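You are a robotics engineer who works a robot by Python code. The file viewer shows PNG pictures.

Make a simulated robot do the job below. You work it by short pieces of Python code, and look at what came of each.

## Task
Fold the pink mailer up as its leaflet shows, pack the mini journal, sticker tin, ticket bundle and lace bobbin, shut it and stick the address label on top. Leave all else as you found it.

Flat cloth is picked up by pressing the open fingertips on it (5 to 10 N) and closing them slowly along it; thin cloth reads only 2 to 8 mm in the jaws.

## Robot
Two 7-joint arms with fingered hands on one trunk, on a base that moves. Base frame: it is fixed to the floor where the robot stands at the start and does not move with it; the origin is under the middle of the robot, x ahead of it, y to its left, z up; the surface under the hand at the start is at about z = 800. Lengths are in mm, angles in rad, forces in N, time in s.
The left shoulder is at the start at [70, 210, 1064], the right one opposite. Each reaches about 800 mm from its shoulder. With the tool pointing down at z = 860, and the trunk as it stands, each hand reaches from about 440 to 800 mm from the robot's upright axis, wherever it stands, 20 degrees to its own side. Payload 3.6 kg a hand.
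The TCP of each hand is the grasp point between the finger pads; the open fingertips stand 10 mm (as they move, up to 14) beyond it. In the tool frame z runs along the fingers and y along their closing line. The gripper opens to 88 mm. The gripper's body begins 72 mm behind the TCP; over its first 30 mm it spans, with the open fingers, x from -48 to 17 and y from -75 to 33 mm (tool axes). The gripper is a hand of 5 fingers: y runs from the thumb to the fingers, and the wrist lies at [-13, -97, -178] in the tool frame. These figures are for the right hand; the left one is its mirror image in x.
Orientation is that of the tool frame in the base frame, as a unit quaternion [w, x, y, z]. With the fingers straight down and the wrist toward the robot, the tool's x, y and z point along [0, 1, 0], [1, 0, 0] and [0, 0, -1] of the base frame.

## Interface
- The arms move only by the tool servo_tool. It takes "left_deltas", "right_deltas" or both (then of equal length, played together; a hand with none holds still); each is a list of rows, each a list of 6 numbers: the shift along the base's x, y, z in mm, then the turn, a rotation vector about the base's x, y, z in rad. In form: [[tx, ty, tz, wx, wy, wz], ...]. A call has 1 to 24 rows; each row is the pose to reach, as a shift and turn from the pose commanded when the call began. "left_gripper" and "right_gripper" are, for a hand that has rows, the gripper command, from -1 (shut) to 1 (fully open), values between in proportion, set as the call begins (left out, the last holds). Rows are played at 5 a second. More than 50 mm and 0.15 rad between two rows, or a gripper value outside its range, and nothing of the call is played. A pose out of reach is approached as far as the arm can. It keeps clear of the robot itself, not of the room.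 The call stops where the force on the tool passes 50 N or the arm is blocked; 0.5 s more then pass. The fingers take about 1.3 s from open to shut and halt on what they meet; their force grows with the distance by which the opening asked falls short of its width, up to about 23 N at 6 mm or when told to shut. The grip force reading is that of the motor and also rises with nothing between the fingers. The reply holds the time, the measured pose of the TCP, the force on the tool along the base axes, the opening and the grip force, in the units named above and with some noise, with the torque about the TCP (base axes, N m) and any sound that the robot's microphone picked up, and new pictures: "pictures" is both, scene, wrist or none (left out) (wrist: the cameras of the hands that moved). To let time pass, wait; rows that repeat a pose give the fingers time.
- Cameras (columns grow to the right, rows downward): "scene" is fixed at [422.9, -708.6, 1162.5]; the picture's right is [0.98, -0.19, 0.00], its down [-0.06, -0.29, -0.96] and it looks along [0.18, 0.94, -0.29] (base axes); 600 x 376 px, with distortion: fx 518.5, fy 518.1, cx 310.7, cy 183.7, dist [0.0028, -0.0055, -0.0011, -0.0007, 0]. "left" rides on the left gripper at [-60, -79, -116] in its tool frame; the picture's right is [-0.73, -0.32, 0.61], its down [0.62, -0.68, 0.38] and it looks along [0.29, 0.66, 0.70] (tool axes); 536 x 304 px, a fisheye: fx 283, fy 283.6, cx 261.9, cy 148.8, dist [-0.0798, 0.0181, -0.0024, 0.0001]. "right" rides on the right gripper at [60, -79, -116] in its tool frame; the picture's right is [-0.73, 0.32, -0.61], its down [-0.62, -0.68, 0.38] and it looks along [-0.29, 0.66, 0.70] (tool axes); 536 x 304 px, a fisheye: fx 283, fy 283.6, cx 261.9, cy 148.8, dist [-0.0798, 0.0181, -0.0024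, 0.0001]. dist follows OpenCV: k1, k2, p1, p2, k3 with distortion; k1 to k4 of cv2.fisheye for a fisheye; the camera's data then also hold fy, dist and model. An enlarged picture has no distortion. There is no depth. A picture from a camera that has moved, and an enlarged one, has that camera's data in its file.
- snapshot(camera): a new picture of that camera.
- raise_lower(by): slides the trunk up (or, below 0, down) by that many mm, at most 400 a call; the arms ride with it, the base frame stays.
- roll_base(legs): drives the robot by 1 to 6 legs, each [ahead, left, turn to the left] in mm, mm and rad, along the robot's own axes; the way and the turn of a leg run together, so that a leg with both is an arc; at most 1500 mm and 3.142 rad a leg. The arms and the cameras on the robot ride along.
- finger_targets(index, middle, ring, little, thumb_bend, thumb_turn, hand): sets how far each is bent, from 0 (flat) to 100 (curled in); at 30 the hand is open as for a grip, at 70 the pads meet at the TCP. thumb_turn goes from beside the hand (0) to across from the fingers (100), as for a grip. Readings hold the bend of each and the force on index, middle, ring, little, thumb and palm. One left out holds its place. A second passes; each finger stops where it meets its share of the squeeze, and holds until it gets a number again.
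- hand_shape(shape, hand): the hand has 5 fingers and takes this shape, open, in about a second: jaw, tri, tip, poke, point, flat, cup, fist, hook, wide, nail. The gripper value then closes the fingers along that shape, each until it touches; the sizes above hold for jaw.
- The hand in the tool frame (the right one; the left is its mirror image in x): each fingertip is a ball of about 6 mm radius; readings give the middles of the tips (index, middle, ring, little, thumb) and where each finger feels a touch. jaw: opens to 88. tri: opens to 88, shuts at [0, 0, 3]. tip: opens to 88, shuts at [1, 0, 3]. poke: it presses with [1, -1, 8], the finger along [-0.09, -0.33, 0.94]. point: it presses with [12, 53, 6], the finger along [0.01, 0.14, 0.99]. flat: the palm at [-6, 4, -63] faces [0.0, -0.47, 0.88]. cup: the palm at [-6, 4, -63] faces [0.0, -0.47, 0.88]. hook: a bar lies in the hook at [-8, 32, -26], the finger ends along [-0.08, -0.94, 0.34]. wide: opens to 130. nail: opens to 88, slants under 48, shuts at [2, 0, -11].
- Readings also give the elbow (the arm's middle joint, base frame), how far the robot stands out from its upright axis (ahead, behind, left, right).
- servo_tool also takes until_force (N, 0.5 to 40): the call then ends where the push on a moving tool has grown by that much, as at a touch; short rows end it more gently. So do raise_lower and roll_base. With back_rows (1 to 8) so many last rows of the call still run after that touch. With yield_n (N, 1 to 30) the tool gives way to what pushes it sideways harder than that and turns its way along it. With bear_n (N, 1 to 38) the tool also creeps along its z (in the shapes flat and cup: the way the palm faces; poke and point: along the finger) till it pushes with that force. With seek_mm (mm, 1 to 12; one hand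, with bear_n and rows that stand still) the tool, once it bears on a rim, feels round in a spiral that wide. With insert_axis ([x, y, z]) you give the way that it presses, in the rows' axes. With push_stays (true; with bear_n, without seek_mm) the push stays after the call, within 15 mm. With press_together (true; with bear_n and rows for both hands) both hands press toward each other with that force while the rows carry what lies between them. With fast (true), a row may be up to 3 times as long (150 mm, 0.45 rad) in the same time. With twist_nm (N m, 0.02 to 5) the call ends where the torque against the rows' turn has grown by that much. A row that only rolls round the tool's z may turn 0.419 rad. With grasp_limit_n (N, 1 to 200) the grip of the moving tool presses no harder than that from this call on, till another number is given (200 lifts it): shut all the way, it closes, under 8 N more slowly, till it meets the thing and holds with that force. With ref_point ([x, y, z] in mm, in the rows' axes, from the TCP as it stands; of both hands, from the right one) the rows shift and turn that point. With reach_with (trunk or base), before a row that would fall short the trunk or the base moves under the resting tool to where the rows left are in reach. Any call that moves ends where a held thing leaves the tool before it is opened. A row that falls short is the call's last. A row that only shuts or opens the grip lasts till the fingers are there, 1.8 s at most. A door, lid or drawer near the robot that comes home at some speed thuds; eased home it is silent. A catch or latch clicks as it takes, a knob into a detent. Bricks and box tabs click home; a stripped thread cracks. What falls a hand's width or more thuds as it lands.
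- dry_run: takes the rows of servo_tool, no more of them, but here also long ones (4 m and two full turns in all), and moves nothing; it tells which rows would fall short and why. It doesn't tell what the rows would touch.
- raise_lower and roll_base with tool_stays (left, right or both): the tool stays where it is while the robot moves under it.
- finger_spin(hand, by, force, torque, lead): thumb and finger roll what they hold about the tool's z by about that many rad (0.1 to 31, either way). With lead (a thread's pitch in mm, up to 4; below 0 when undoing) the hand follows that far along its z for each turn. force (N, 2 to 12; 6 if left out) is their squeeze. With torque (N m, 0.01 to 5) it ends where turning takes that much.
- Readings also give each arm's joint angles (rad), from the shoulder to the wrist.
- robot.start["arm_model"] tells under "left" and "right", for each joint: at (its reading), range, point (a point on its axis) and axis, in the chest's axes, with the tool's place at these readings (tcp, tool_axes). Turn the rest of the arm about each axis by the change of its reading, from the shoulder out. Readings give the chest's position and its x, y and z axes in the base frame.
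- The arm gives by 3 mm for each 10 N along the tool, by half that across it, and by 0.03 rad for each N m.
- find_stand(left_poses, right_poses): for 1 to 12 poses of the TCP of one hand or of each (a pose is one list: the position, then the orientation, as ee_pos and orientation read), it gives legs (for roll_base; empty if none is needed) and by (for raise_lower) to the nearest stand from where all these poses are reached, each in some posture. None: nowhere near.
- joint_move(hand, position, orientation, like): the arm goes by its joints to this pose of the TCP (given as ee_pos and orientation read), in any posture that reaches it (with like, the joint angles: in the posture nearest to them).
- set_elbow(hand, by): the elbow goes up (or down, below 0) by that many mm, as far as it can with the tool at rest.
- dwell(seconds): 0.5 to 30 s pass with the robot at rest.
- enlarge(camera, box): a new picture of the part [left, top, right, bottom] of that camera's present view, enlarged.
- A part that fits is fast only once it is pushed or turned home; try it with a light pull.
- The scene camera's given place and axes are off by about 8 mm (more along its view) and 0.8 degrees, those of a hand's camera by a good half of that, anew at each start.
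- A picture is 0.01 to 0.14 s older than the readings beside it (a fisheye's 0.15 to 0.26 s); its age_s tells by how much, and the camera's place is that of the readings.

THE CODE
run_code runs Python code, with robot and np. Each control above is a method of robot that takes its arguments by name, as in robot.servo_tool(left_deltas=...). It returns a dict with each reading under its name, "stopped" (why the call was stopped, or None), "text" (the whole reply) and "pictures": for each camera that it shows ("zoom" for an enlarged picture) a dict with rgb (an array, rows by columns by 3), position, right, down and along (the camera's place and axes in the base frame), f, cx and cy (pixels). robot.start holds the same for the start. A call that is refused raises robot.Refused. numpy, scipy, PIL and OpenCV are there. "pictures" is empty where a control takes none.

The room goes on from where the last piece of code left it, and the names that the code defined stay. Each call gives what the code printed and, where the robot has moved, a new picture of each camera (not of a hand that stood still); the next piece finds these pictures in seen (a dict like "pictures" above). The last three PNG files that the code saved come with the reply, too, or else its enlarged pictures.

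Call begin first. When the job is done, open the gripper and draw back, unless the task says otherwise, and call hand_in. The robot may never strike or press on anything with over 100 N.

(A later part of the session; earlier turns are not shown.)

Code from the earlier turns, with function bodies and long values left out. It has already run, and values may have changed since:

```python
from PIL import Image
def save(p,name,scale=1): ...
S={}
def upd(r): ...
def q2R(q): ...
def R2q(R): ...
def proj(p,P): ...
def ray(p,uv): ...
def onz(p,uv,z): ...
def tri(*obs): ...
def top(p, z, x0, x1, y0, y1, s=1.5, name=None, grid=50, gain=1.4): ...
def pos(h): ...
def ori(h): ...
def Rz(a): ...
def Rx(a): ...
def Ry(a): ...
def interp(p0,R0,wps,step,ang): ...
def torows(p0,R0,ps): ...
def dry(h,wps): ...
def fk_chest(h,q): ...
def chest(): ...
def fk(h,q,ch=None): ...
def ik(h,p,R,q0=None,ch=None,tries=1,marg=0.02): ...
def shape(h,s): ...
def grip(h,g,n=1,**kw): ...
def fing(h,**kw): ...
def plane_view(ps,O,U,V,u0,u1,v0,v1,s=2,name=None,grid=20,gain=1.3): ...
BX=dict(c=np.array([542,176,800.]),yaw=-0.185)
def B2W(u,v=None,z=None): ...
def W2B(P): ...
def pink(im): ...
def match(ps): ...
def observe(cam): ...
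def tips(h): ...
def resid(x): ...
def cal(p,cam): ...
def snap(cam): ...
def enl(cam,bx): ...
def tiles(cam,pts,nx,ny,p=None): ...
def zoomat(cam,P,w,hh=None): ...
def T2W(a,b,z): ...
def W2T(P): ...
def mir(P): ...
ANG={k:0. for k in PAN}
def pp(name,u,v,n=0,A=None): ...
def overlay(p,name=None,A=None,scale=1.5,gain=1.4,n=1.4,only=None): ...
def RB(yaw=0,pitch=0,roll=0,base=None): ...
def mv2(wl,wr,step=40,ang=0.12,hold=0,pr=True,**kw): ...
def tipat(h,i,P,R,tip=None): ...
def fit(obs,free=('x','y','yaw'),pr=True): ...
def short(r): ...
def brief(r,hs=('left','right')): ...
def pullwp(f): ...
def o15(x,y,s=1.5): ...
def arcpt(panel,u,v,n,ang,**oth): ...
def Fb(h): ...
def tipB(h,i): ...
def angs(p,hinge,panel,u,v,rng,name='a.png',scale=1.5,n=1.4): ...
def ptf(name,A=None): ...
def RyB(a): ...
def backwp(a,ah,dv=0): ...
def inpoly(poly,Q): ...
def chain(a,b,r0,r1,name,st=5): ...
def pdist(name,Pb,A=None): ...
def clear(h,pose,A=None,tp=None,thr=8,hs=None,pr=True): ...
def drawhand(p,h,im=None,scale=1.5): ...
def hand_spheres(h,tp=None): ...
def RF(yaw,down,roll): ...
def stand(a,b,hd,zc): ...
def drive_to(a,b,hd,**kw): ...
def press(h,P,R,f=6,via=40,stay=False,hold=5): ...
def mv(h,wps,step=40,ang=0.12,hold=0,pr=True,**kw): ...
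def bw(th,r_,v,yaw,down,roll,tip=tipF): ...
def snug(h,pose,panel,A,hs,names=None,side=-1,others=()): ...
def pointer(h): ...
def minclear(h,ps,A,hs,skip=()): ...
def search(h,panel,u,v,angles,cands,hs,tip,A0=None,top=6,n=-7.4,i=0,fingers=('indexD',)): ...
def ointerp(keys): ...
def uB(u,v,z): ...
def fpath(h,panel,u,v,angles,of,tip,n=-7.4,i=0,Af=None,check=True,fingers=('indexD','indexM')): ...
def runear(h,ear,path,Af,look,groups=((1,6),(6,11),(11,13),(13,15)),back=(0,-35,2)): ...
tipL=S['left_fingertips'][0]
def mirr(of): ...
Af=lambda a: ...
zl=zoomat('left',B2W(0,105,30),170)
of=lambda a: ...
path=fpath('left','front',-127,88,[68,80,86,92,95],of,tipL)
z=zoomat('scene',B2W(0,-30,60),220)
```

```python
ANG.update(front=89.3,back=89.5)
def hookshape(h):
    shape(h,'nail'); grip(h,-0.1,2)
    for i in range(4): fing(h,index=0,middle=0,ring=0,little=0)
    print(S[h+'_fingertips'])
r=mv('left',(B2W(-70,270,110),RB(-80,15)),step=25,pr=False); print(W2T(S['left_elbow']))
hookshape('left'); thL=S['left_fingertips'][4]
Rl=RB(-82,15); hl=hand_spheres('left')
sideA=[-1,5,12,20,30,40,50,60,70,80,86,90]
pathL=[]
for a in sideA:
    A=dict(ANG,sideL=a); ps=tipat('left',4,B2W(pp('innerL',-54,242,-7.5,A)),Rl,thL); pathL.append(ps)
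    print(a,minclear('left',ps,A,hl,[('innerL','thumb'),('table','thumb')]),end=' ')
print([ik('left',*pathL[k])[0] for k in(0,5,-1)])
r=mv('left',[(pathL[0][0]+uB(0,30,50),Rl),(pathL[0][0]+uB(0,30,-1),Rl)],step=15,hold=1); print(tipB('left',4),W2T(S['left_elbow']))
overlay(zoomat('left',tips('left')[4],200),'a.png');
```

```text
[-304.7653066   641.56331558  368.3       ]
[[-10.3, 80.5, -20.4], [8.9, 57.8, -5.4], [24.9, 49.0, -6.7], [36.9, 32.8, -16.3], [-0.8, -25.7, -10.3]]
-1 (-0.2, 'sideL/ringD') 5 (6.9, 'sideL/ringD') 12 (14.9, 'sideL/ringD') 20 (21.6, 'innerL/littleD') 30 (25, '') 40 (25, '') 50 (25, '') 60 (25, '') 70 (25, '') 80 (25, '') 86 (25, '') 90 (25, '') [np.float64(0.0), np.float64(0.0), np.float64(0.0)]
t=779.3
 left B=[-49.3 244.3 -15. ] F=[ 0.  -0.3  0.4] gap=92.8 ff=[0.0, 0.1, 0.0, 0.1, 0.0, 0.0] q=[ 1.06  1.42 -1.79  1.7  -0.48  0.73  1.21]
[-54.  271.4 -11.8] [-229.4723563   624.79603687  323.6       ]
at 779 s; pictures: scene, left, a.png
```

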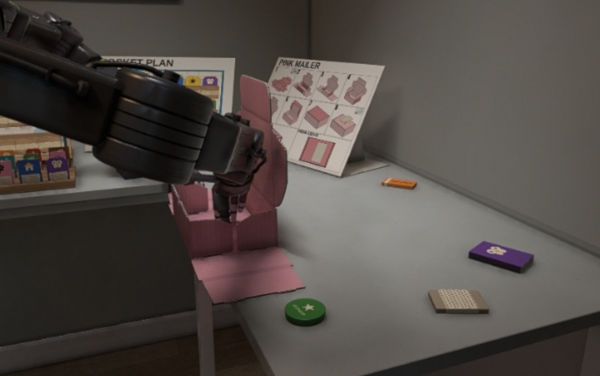

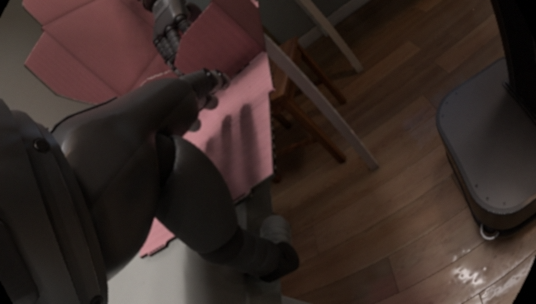

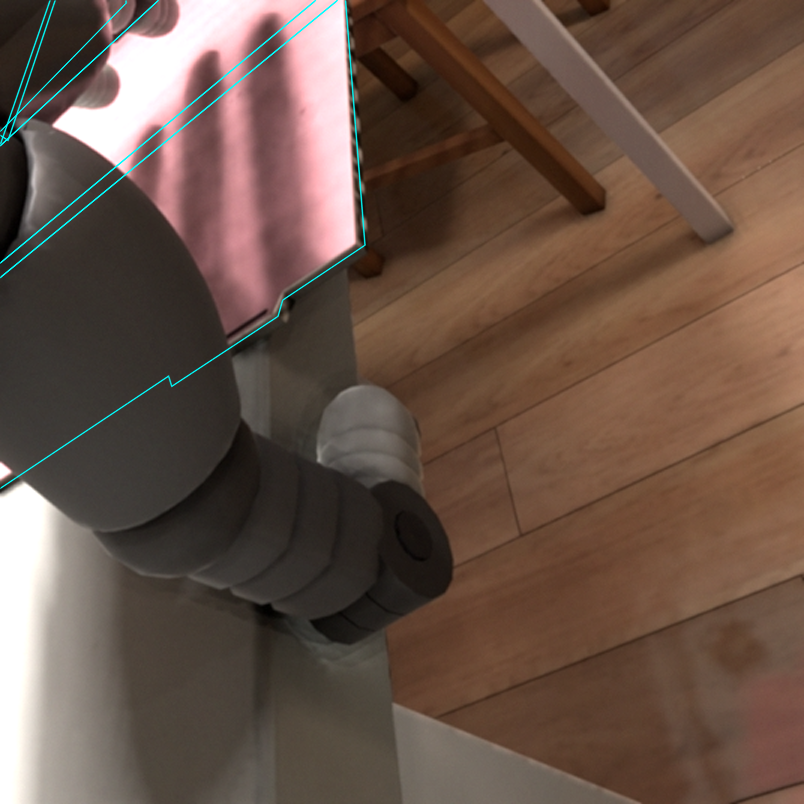

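```python
r=mv('left',(pos('left')+uB(-5,5,30),None),step=15,pr=False)
r=upd(robot.set_elbow(hand='left',by=70)); brief(r); print(W2T(S['left_elbow']))
for i in range(3): fing('left',middle=0,ring=0,little=0)
print(S['left_fingertips'],S['left_bend'])
```

```text
t=784.2
 left B=[-55.6 248.6  16.7] F=[ 0.7 -0.3 -0.2] gap=92.8 ff=[0.1, 0.0, 0.0, 0.0, 0.1, 0.1] q=[ 1.54  1.46 -2.26  1.76 -0.43  0.74  1.2 ]
 right B=[  0.6 -17.9  10.6] F=[-0.4  0.1 11.9] gap=75.8 ff=[0.1, 5.8, 0.0, 0.0, 5.6, 0.1] q=[ 1.23  0.37 -1.71  1.56  1.56 -0.7  -0.51]
  left hand out of reach, approached as far as the arm can: row 1
[-233.12679876  629.66482012  356.8       ]
[[-8.3, 81.1, -20.2], [9.1, 89.3, -16.9], [27.3, 83.8, -22.0], [44.4, 61.9, -28.4], [-0.8, -25.7, -10.3]] [0.0, 0.0, 0.0, 4.0, 38.0, 100.0]
at 788 s; pictures: scene, left
```

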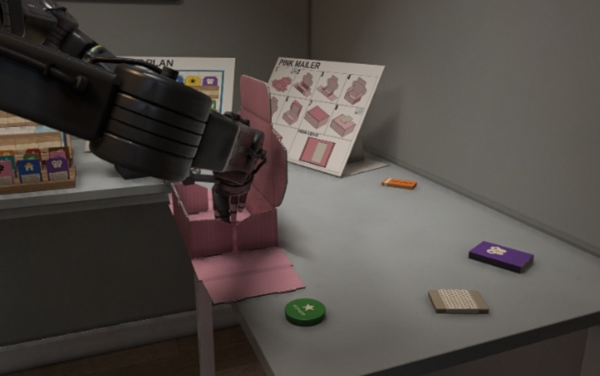

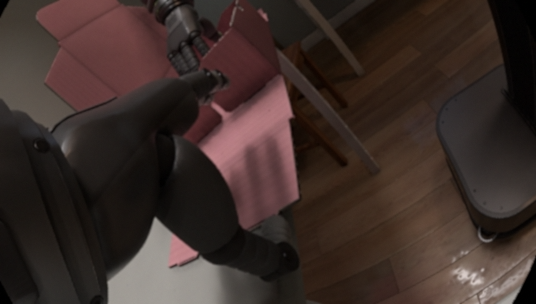

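```python
r=upd(robot.raise_lower(by=45,tool_stays='both')); print(S['chest position'],W2T(S['left_elbow']))
r=mv('right',(pos('right'),None),hold=4,bear_n=14,push_stays=True)
r=mv('left',[(pathL[0][0]+uB(0,30,-1),Rl),pathL[0]],step=8,hold=1); print(tipB('left',4),W2T(S['left_elbow']))
ims=[]
for k0,k1 in((1,5),(5,8),(8,12)):
    r=mv('left',pathL[k0:k1],step=10,hold=2,pr=False); a=sideA[k1-1]; print(a,Fb('left'),S['left_finger forces'],tipB('left',4),Fb('right'))
    ANG['sideL']=a; ims.append(overlay(zoomat('right',B2W(0,120,50),200),scale=1))
    if max(S['left_finger forces'])>4: break
Image.fromarray(np.hstack(ims)).save('a.png'); overlay(zoomat('scene',B2W(0,0,60),240),'b.png');
```

```text
[-3.2, 54.6, 1219.9] [-206.52588716  616.46059723  383.8       ]
t=792.7
 right B=[  0.2 -17.2  10.3] F=[-1.3  0.2 15.7] gap=76.4 ff=[0.0, 8.9, 0.1, 0.0, 6.2, 0.0] q=[ 1.14  0.33 -1.72  1.45  1.56 -0.64 -0.61]
t=794.8
 left B=[-48.5 216.5 -13.6] F=[0.7 1.  0.9] gap=92.9 ff=[0.1, 0.0, 0.0, 0.1, 0.2, 0.0] q=[ 1.25  1.23 -2.18  1.61 -0.16  0.61  0.92]
[-53.1 243.6 -10.2] [-178.86257351  600.81479659  365.1       ]
30 [ 0.4 -0.4 -1.5] [0.1, 0.0, 0.0, 0.0, 1.1, 0.0] [-54.5 227.8  63.9] [-0.4 -0.2 13.6]
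60 [ 0.5  0.8 -1.4] [0.0, 0.0, 0.0, 0.1, 0.9, 0.1] [-53.6 182.4 114.8] [ 0.1 -0.7 13.6]
90 [-0.3  0.6 -0.3] [0.0, 0.0, 0.0, 0.0, 0.8, 0.0] [-53.  117.6 133.2] [ 1.2 -0.9 13.9]
at 803 s; pictures: scene, left, a.png, b.png
```

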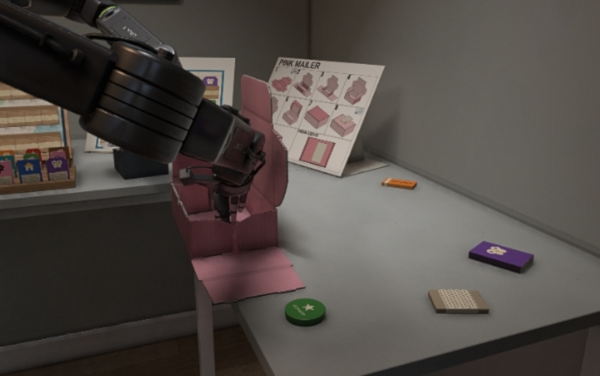

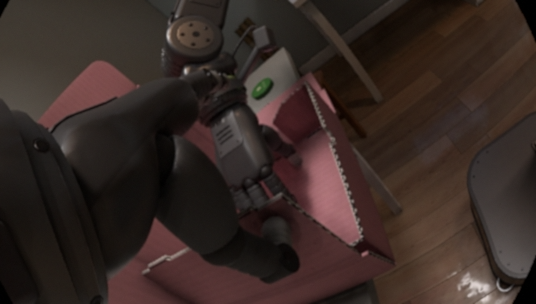

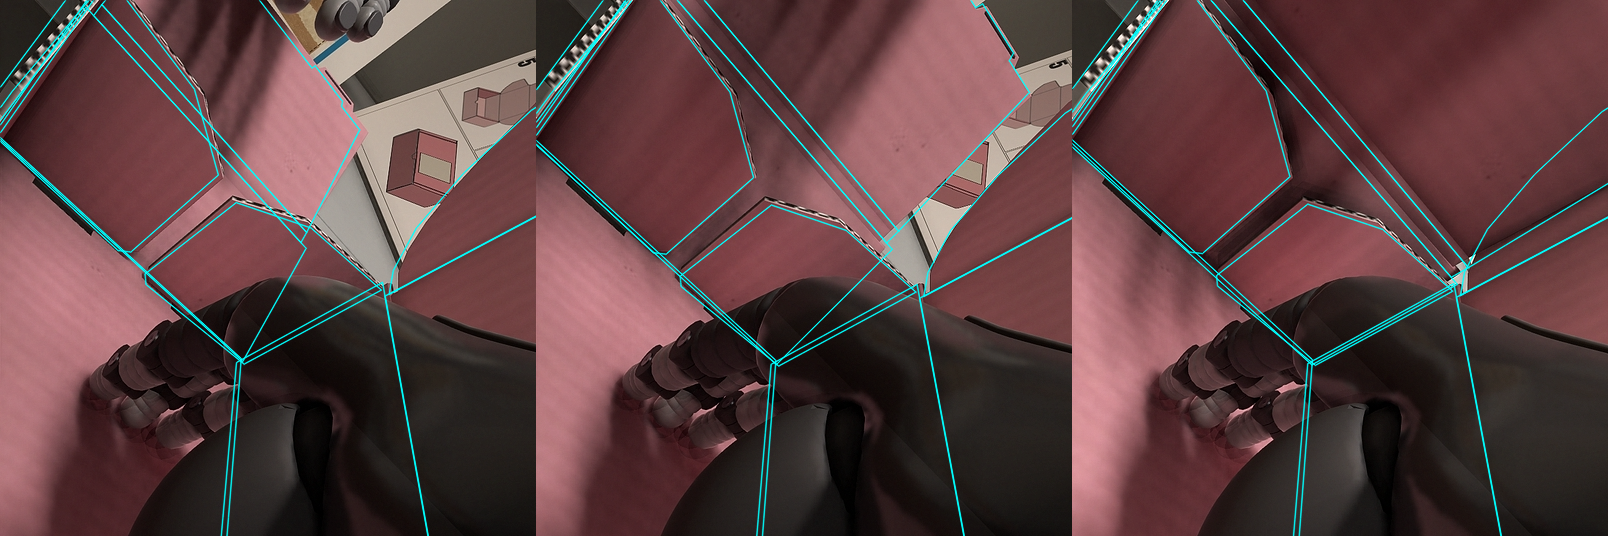

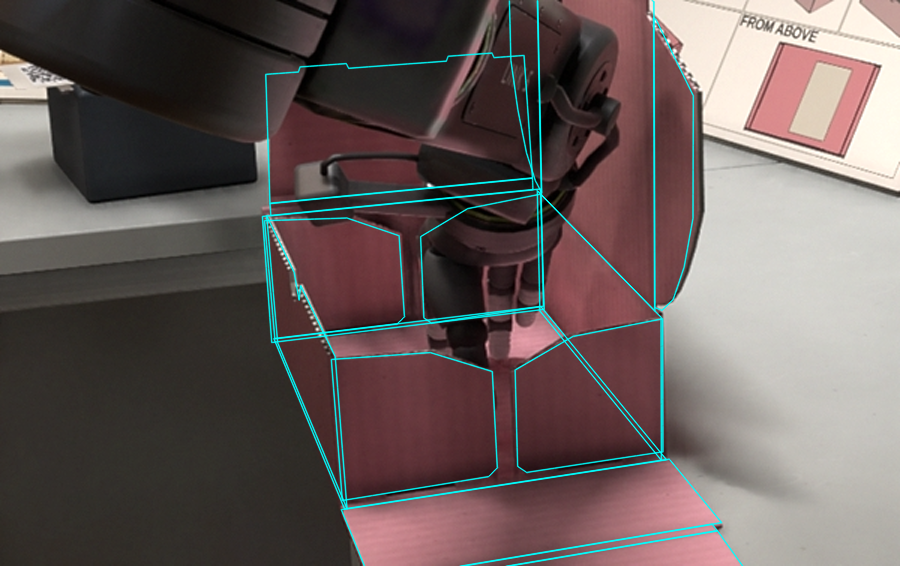

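```python
r=mv('left',pathL[10:5:-1]+[(pathL[6][0]+uB(0,45,20),Rl),(B2W(-20,240,230),RB(-80,5))],step=14,pr=False)
shape('left','jaw');shape('left','jaw'); grip('left',1,2)
r=mv('right',[(pos('right')+[0,0,100],None),(B2W(-50,-260,130),RB(80,15))],step=25,pr=False)
hookshape('right')
ANG['sideL']=60
z=zoomat('scene',B2W(0,0,60),240); overlay(z,'b.png'); zr=zoomat('right',B2W(0,0,40),240); overlay(zr,'a.png');
```

```text
[[9.3, 81.5, -21.2], [-9.3, 89.7, -16.7], [-26.3, 82.3, -20.9], [-45.3, 64.4, -30.9], [0.3, -26.2, -11.5]]
at 824 s; pictures: scene, right, left, b.png, a.png
```

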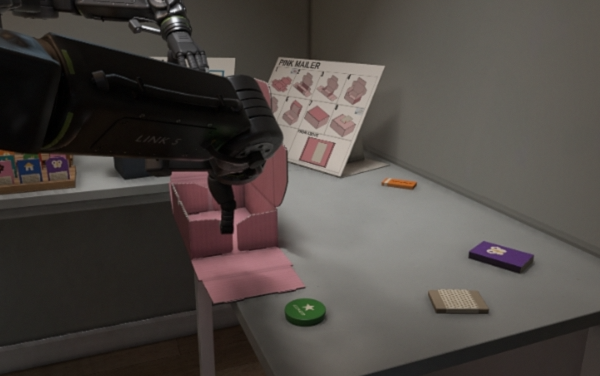

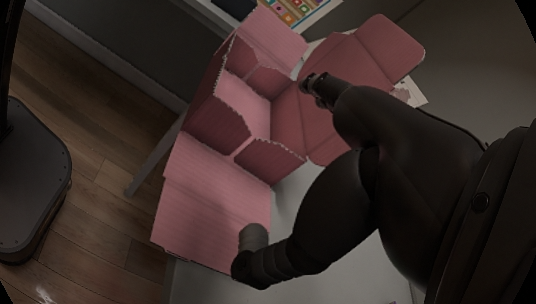

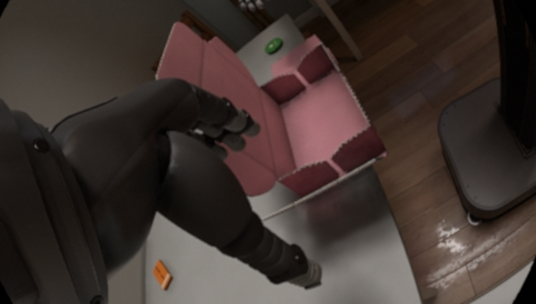

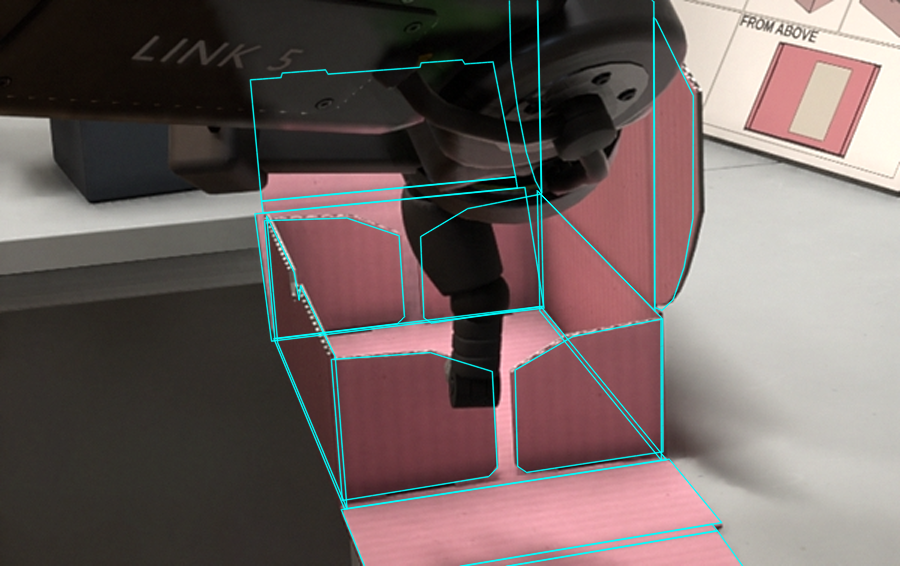

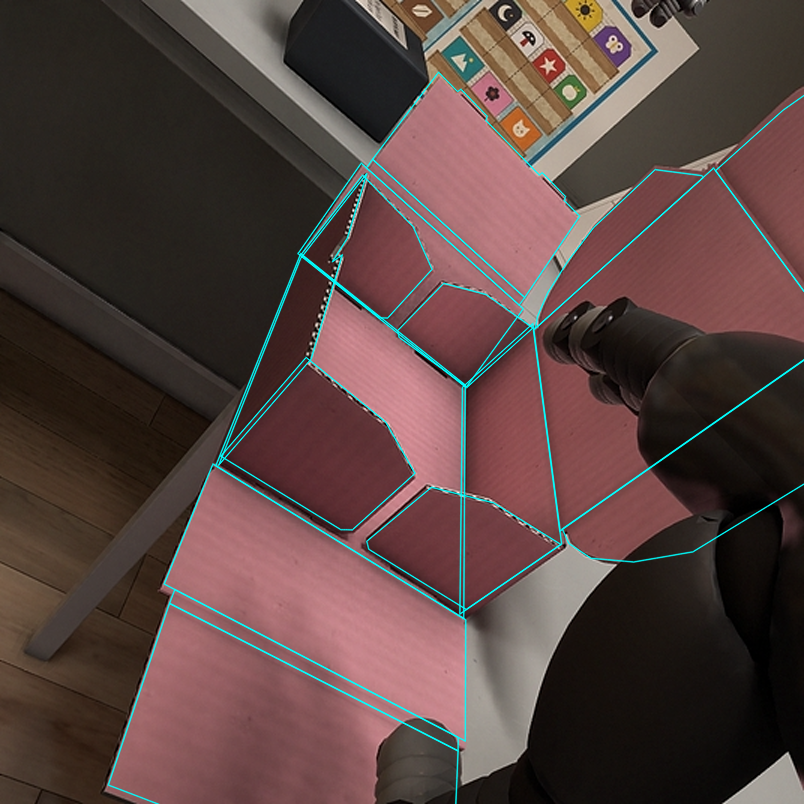

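```python
ANG['wingR']=-2
hl=hand_spheres('left')
for zz in(11,60,120): clear('left',(B2W(-8,20,zz),RB(-85,1)),hs=hl,thr=15)
r=mv('left',(B2W(-8,20,190),RB(-85,1)),step=25,pr=False)
press('left',B2W(-8,20,11),RB(-85,1.0),13,via=60,stay=True)
thR=S['right_fingertips'][4]; Rr=RB(82,15); hr=hand_spheres('right'); pathR=[]
for a in sideA:
    A=dict(ANG,sideR=a); ps=tipat('right',4,B2W(pp('innerR',-54,-242,-7.5,A)),Rr,thR); pathR.append(ps)
print([ik('right',*pathR[k])[0] for k in(0,5,-1)])
r=mv('right',[(pathR[0][0]+uB(0,-30,50),Rr),(pathR[0][0]+uB(0,-30,-1),Rr)],step=15,hold=1); print(tipB('right',4),W2T(S['right_elbow']))
overlay(zoomat('right',tips('right')[4],200),'a.png');
```

```text
{'base/middleD': -1.3, 'base/thumbD': -0.3, 'base/indexD': 0.8, 'table/middleD': 1.5, 'base/ringD': 2.4, 'table/thumbD': 2.5, 'table/indexD': 3.6, 'table/ringD': 5.2}
{}
{}
t=834.5
 left B=[-8.9 19.  11.3] F=[-0.4  4.  14.6] gap=78.0 ff=[0.1, 11.8, 0.1, 0.1, 2.5, 0.0] q=[ 1.37  0.78 -2.06  1.78 -1.44  0.36  2.53]
[np.float64(0.0), np.float64(0.0), np.float64(0.0)]
t=838.7
 right B=[ -49.3 -244.3  -12.7] F=[-0.5 -0.  -0.1] gap=93.1 ff=[0.0, 0.1, 0.1, 0.0, 0.1, 0.1] q=[ 0.81  0.96 -1.43  1.57  2.2  -0.72 -1.57]
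[ -53.6 -272.2   -8.4] [-243.31209497 -334.01159328  276.2       ]
at 839 s; pictures: scene, right, left, a.png
```

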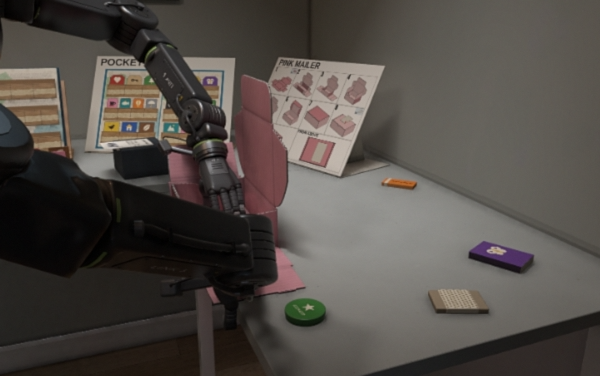

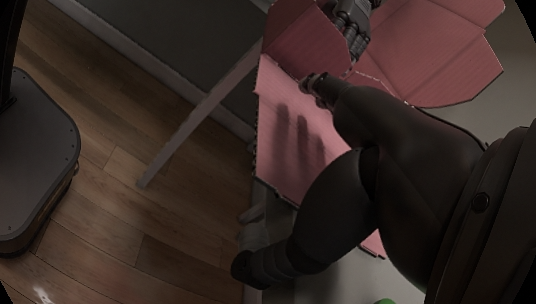

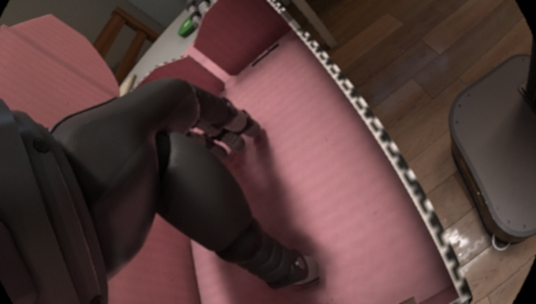

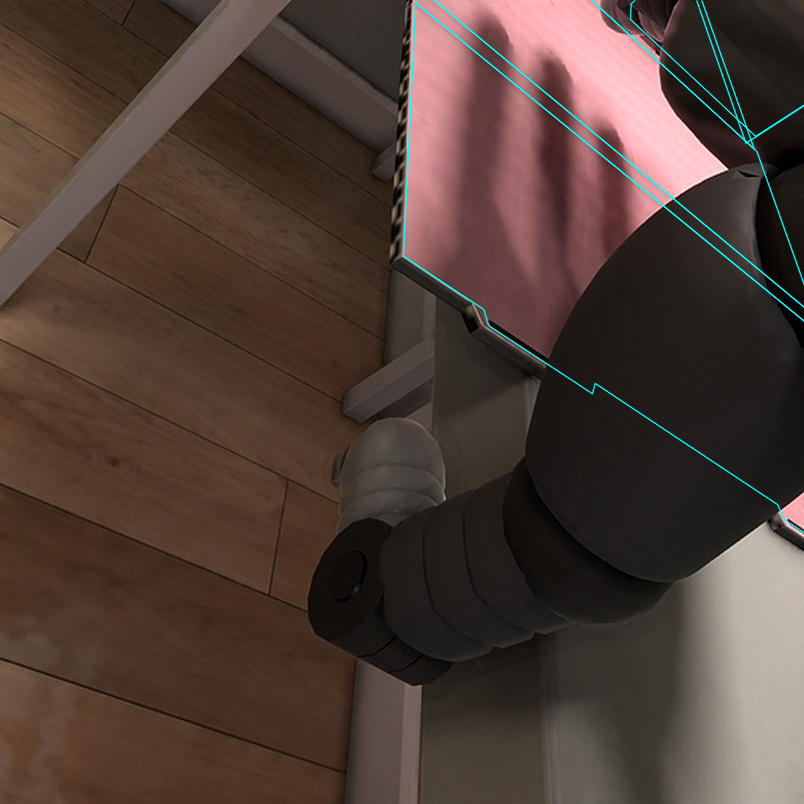

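```python
r=mv('right',[pathR[0]],step=8,hold=1,pr=False)
ims=[]
for k0,k1 in((1,5),(5,8),(8,12)):
    r=mv('right',pathR[k0:k1],step=10,hold=2,pr=False); a=sideA[k1-1]; print(a,Fb('right'),S['right_finger forces'],tipB('right',4),Fb('left'))
    ANG['sideR']=a; ims.append(overlay(zoomat('left',B2W(0,-120,50),200),scale=1))
    if max(S['right_finger forces'])>4: break
Image.fromarray(np.hstack(ims)).save('a.png'); overlay(zoomat('scene',B2W(0,0,60),240),'b.png');
```

```text
30 [-0.  -1.3 -0.2] [0.1, 0.1, 0.0, 0.0, 0.9, 0.0] [ -55.3 -229.3   59.4] [-0.4  1.4 12.7]
60 [-0.5 -1.  -1.3] [0.0, 0.0, 0.1, 0.1, 0.9, 0.0] [ -55.3 -182.3  115.2] [-0.2  1.3 14.9]
90 [-0.1 -0.7  0.6] [0.0, 0.0, 0.0, 0.1, 0.8, 0.0] [ -53.9 -115.   134.3] [-0.8  2.3 14.5]
at 851 s; pictures: scene, right, a.png, b.png
```

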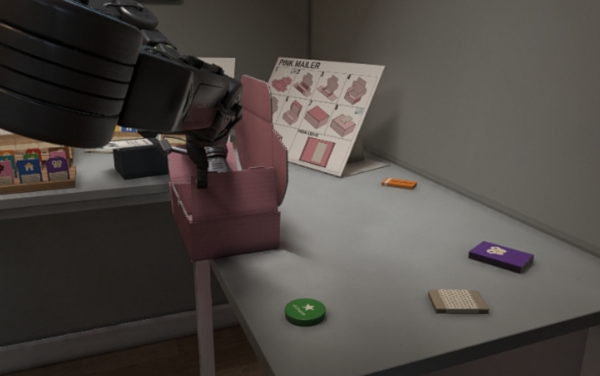

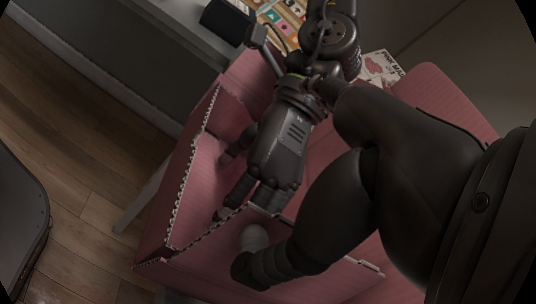

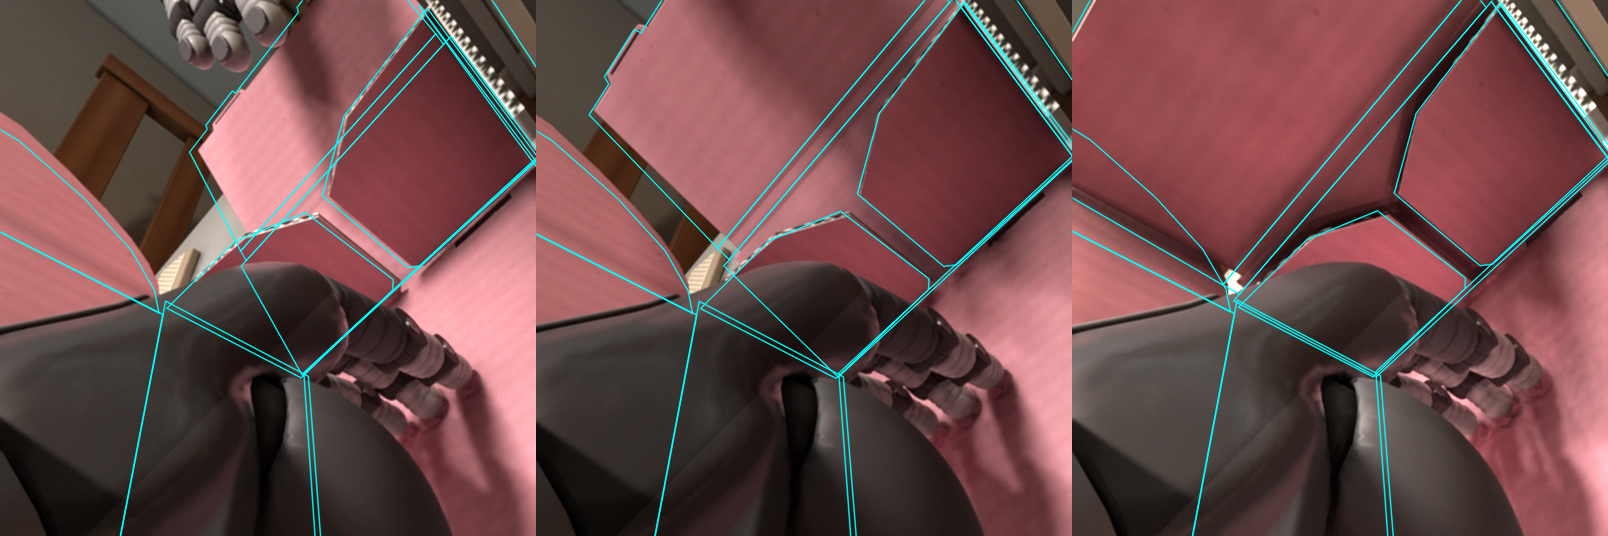

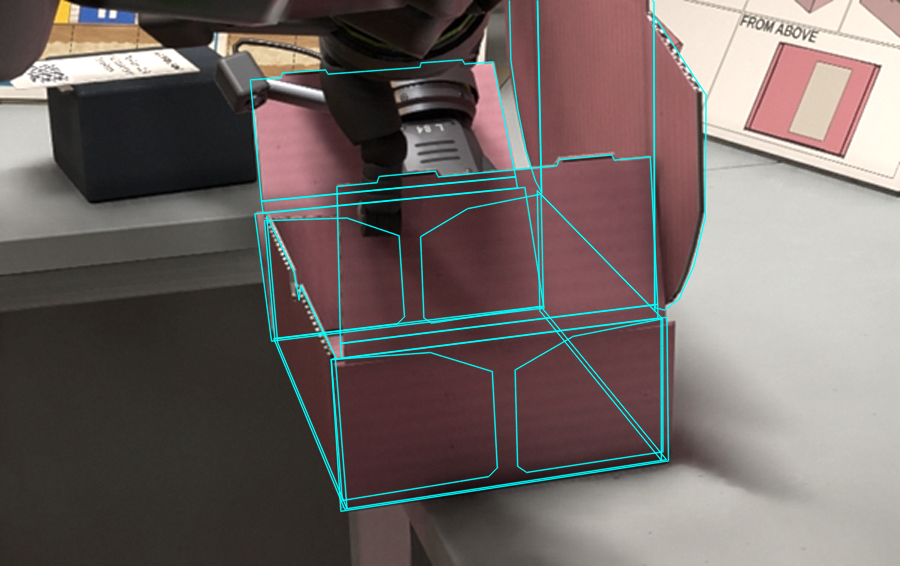

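```python
import inspect
print(ANG); print(BX)
p=snap('scene'); overlay(p,'a.png')
p2=snap('right'); overlay(p2,'b.png')
p3=snap('left'); overlay(p3,'c.png')
```

```text
{'base': 0.0, 'front': 89.3, 'back': 89.5, 'lid': 0, 'tuck': 0.0, 'fearL': 92, 'bearL': 96, 'sideL': 60, 'stripL': 0.0, 'innerL': 0.0, 'wingL': 0.0, 'fearR': 90, 'bearR': 89, 'sideR': 90, 'stripR': 0.0, 'innerR': 0.0, 'wingR': -2, 'pitch': 0, 'roll': 0, 'lift': 0}
{'c': array([432.31823824, 171.88454615, 800.        ]), 'yaw': np.float64(0.18753920179205047)}
at 853 s; pictures: a.png, b.png, c.png
```

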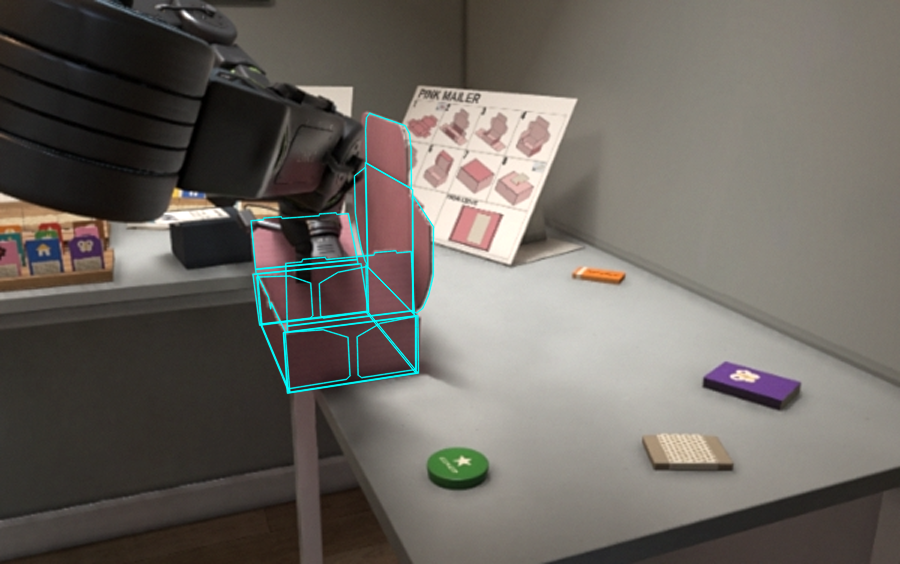

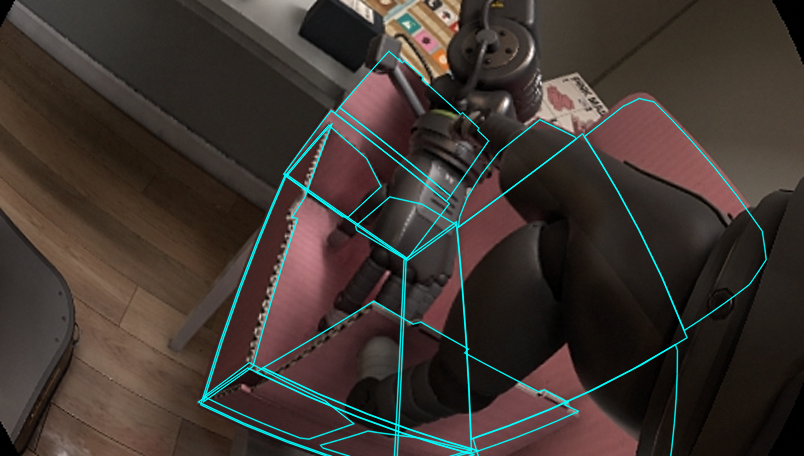

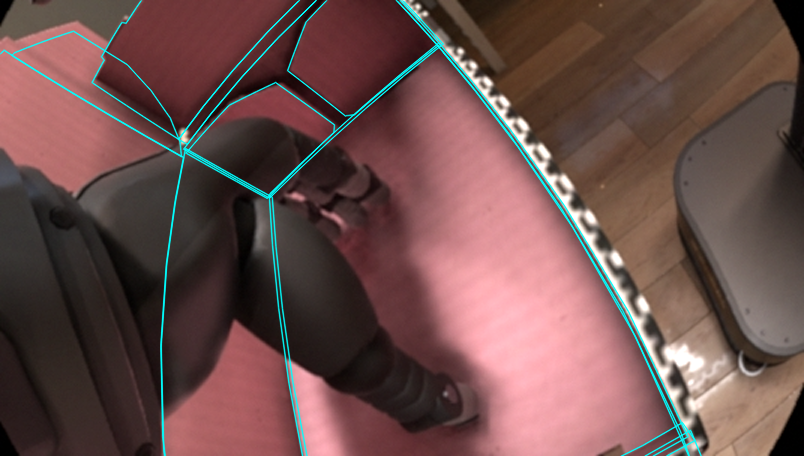

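```python
print(sideA); print([np.round(W2B(p[0])) .tolist() for p in pathR])
mv('right',pathR[10:6:-1],step=15)
p=pos('right'); 
mv('right',[(p+uB(0,-25,0),None),(p+uB(0,-45,50),RB(88,5))])
ANG['sideR']=60
print(np.round(tipB('right',4)))
clear('right',(pos('right'),ori('right')),thr=30)
```

```text
[-1, 5, 12, 20, 30, 40, 50, 60, 70, 80, 86, 90]
[[-50.0, -214.0, -13.0], [-50.0, -214.0, 1.0], [-50.0, -213.0, 17.0], [-50.0, -209.0, 36.0], [-50.0, -200.0, 57.0], [-50.0, -188.0, 77.0], [-50.0, -172.0, 95.0], [-50.0, -154.0, 109.0], [-50.0, -133.0, 120.0], [-50.0, -111.0, 127.0], [-50.0, -97.0, 130.0], [-50.0, -88.0, 131.0]]
t=857.0
 right B=[ -49.6 -154.9  109.7] F=[-0.  -0.2  0.8] gap=93.6 ff=[0.0, 0.0, 0.0, 0.1, 0.0, 0.1] q=[ 1.15  0.96 -1.56  1.96  1.9  -0.64 -0.92]
t=858.3
 right B=[ -51.4 -200.3  157.5] F=[-0.2 -0.2  0.5] gap=93.5 ff=[0.0, 0.1, 0.0, 0.0, 0.1, 0.0] q=[ 1.31  1.02 -1.53  1.99  1.91 -0.92 -0.87]
[ -52. -228.  167.]
{}
at 858 s; pictures: scene, right
```

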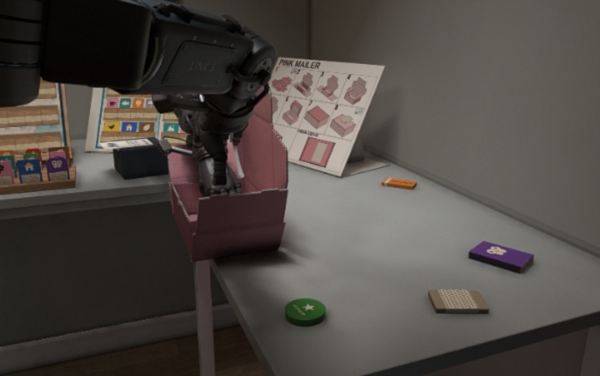

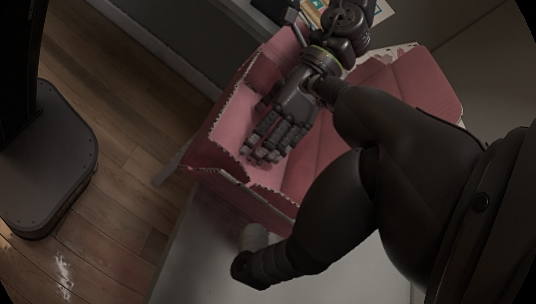

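```python
mv('right',(B2W([-30,-235,175]),RB(90,0)),pr=False)
shape('right','jaw'); grip('right',0.3,3)
print(S['right_fingertips'],S['right_finger_gap'])
def handgap(poseR,hsR,poseL=None,hsL=None):
    PL,rL,nL=hsL or hand_spheres('left'); pl,Rl=poseL or (pos('left'),ori('left')); PR,rR,nR=hsR; pr_,Rr_=poseR
    D=np.linalg.norm((pl+PL@Rl.T)[:,None]-(pr_+PR@Rr_.T)[None],axis=2)-rL[:,None]-rR[None]
    i,j=np.unravel_index(D.argmin(),D.shape); return round(D[i,j]),nL[i],nR[j]
def rollA(sd,th,side=90):
    A=dict(ANG); A['side'+sd]=side; A['strip'+sd]=min(th,90); A['inner'+sd]=max(th-90,0); return A
hsR=hand_spheres('right'); tipm=np.array(S['right_fingertips'][1])
Rro=RB(90,0)
plan=[(55,0,44),(65,0,44),(75,0,44),(85,0,45),(90,0,46),(90,15,47),(90,30,48),(90,45,50),(90,60,51),(90,75,53),(90,90,54),(90,105,56),(90,115,57),(90,125,57)]
pathRO=[]
for sdA,th,r in plan:
    A=rollA('R',th,sdA); ps=tipat('right',1,B2W(pp('innerR',0,-(183.5+r),-7.4,A)),Rro,tipm); pathRO.append(ps)
    res=clear('right',ps,A,hs=hsR,thr=6,pr=False)
    print(sdA,th,np.round(W2B(ps[0])),list(res.items())[:5],handgap(ps,hsR),ik('right',*ps)[0])
```

```text
[[5.5, 34.7, 2.6], [-9.0, 35.5, 2.9], [-23.3, 35.2, 0.1], [-36.1, 37.6, -11.3], [0.8, -34.8, 3.0]] 57.8
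55 0 [  -9. -218.   98.] [('innerR/indexD', -6.3), ('innerR/ringD', -6.2), ('innerR/middleD', -5.7), ('innerR/littleD', -4.9), ('innerR/indexM', -2.4)] (139, 'middleP', 'middleM') 0.0
65 0 [  -9. -201.  109.] [('innerR/indexD', -6.3), ('innerR/littleD', -6.0), ('innerR/ringD', -5.5), ('innerR/middleD', -5.3), ('innerR/indexM', -4.2)] (129, 'middleP', 'middleM') 0.0
75 0 [  -9. -182.  117.] [('innerR/indexM', -6.3), ('innerR/indexD', -6.3), ('innerR/ringD', -6.3), ('innerR/littleD', -6.2), ('innerR/middleD', -5.9)] (118, 'middleP', 'middleM') 0.0
85 0 [  -9. -162.  123.] [('innerR/indexM', -6.7), ('innerR/indexD', -6.5), ('innerR/middleD', -6.3), ('innerR/ringD', -6.3), ('innerR/ringM', -6.2)] (106, 'palm', 'middleM') 0.0
90 0 [  -9. -151.  125.] [('innerR/ringM', -6.5), ('innerR/ringD', -6.5), ('innerR/middleD', -6.3), ('innerR/indexM', -6.1), ('innerR/indexD', -5.8)] (98, 'palm', 'middleM') 0.0
90 15 [  -9. -137.  126.] [('innerR/middleM', -6.5), ('innerR/middleD', -6.5), ('innerR/ringM', -3.4), ('innerR/ringD', -3.4), ('innerR/indexM', -1.8)] (87, 'palm', 'middleM') 0.0
90 30 [  -9. -123.  124.] [('innerR/middleM', -3.1), ('innerR/middleD', -3.1), ('innerR/indexD', 0.8), ('innerR/ringM', 1.5), ('innerR/ringD', 1.5)] (74, 'palm', 'middleM') 0.0
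90 45 [  -9. -109.  118.] [('innerR/middleD', -0.0), ('innerR/indexD', 0.8), ('innerR/middleM', 1.5), ('innerR/ringD', 2.2)] (60, 'palm', 'middleD') 0.0
90 60 [ -9. -98. 108.] [('innerR/middleD', -0.0), ('innerR/indexD', 0.7), ('innerR/ringD', 2.6), ('innerR/middleM', 5.9)] (45, 'palm', 'middleD') 0.0
90 75 [ -9. -88.  95.] [('innerR/middleD', -0.0), ('innerR/indexD', 0.5), ('innerR/ringD', 2.8)] (30, 'palm', 'middleM') 0.0
90 90 [ -9. -83.  80.] [('innerR/middleD', 0.0), ('innerR/indexD', 0.3), ('innerR/ringD', 2.8), ('sideR/thumbD', 5.1), ('stripR/thumbD', 5.4)] (17, 'palm', 'middleM') 0.0
90 105 [ -9. -81.  65.] [('innerR/middleD', 0.0), ('innerR/indexD', 0.1), ('sideR/thumbD', 0.4), ('innerR/ringD', 2.6), ('stripR/thumbD', 3.4)] (7, 'middleP', 'middleM') 0.0
90 115 [ -9. -83.  55.] [('innerR/indexD', -0.1), ('innerR/middleD', 0.0), ('sideR/thumbD', 1.6), ('innerR/ringD', 2.4), ('fearR/thumbD', 5.1)] (3, 'middleP', 'middleM') 0.0
90 125 [ -9. -87.  46.] [('innerR/indexD', -0.2), ('innerR/middleD', -0.0), ('innerR/ringD', 2.1), ('sideR/thumbD', 5.5)] (0, 'middleP', 'middleM') 0.0
at 864 s; pictures: scene, right
```

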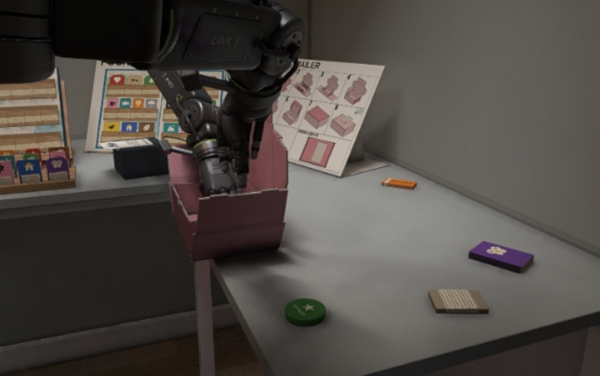

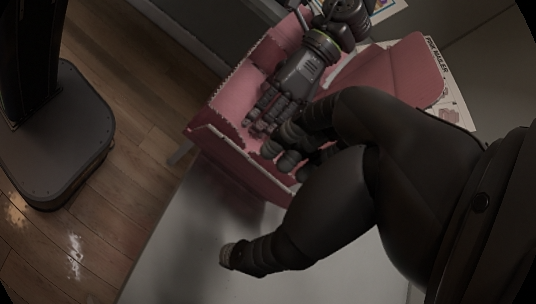

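```python
mv('left',(B2W([-8,20,22]),RB(-85,1)),pr=False)
clear('left',(B2W([-8,38,11]),RB(-85,1)),thr=10)
press('left',B2W([-8,38,11]),RB(-85,1),14,via=11,stay=True)
print(handgap(pathRO[-1],hsR))
p0=pathRO[0][0]
mv('right',[(p0+uB(0,-30,60),Rro),(p0+uB(0,-25,0),Rro)],pr=False)
mv('right',pathRO[:8],step=12,hold=2)
overlay(snap('scene'),'a.png'); save(snap('right'),'b.png',1.5); save(snap('left'),'c.png',1.5)
```

```text
{'base/thumbD': 0.0, 'base/middleD': 0.1, 'base/indexD': 0.8, 'base/ringD': 2.4, 'table/thumbD': 2.8, 'table/middleD': 2.9, 'fearL/thumbP': 3.3, 'fearL/thumbD': 3.6, 'table/indexD': 3.6, 'table/ringD': 5.2, 'fearL/thenar': 6.0, 'bearL/thenar': 9.6}
t=871.5
 left B=[-7.9 38.  11. ] F=[-0.3  5.  15. ] gap=79.1 ff=[0.0, 11.3, 0.1, 0.0, 3.9, 0.1] q=[ 1.35  0.83 -2.04  1.78 -1.4   0.39  2.44]
(18, 'middleP', 'middleM')
t=876.7
 right B=[  -8.5 -108.9  115.2] F=[-0.1 -2.8  1.3] gap=57.1 ff=[0.9, 1.7, 0.0, 0.0, 0.1, 0.0] q=[ 1.31  0.65 -1.6   1.76  1.73 -0.89 -0.71]
at 878 s; pictures: scene, right, left, a.png, b.png, c.png
```

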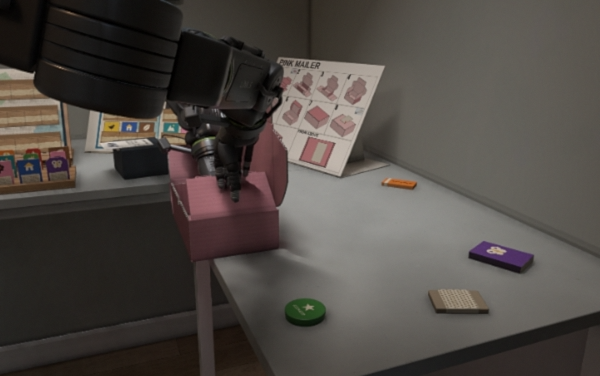

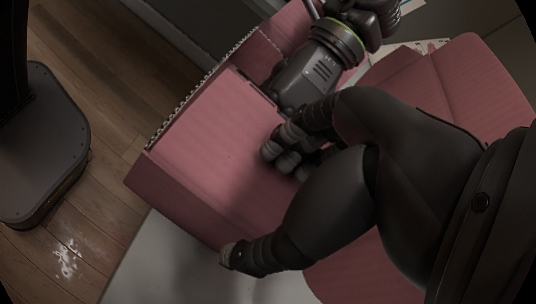

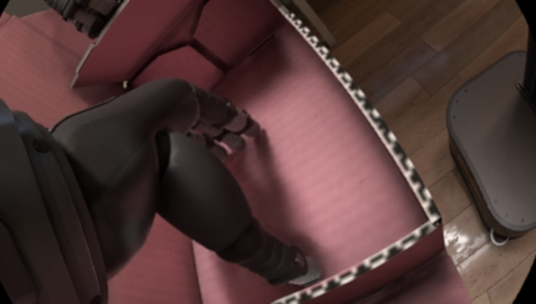

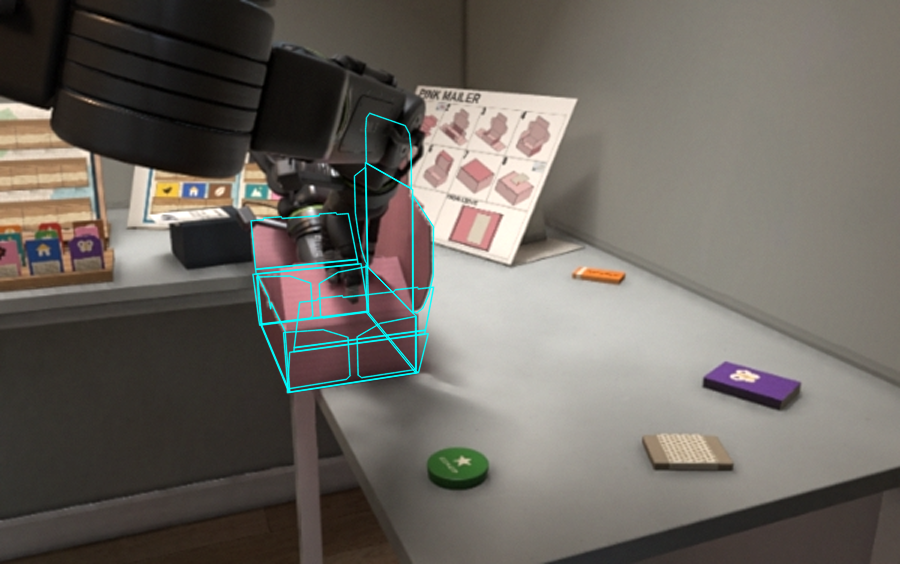

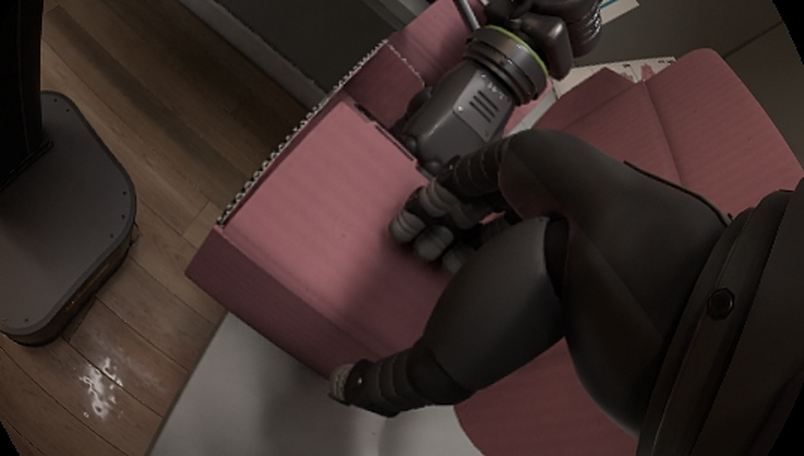

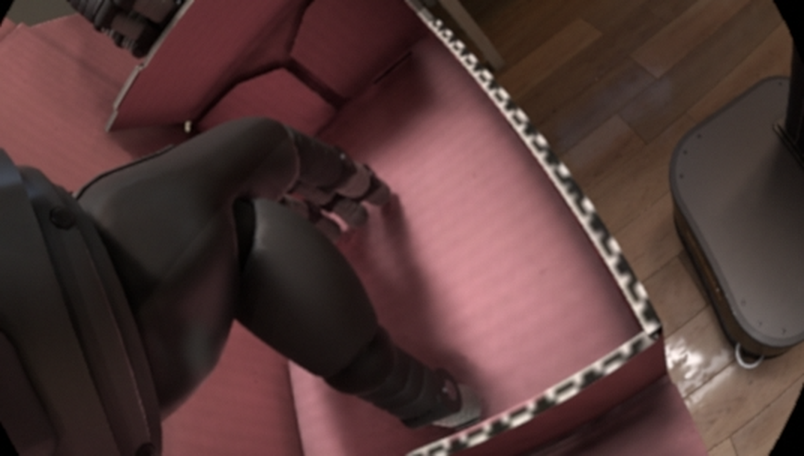

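```python
mv('right',pathRO[8:11],step=10,hold=2)
save(snap('right'),'b.png',1.5)
mv('right',pathRO[11:12],step=5,hold=2,until_force=10)
ANG.update(rollA('R',105))
overlay(snap('right'),'c.png')
```

```text
t=882.0
 right B=[ -6.6 -84.1  82.1] F=[0.3 0.3 1.5] gap=57.1 ff=[0.0, 1.6, 0.1, 0.0, 0.0, 0.1] q=[ 1.25  0.56 -1.63  1.69  1.66 -0.84 -0.69]
t=883.7
 right B=[-10.5 -80.9  65.5] F=[ 0.1 -0.3  1.2] gap=58.4 ff=[0.1, 1.5, 0.1, 0.1, 0.0, 0.0] q=[ 1.21  0.55 -1.64  1.67  1.65 -0.82 -0.7 ]
at 884 s; pictures: scene, right, b.png, c.png
```

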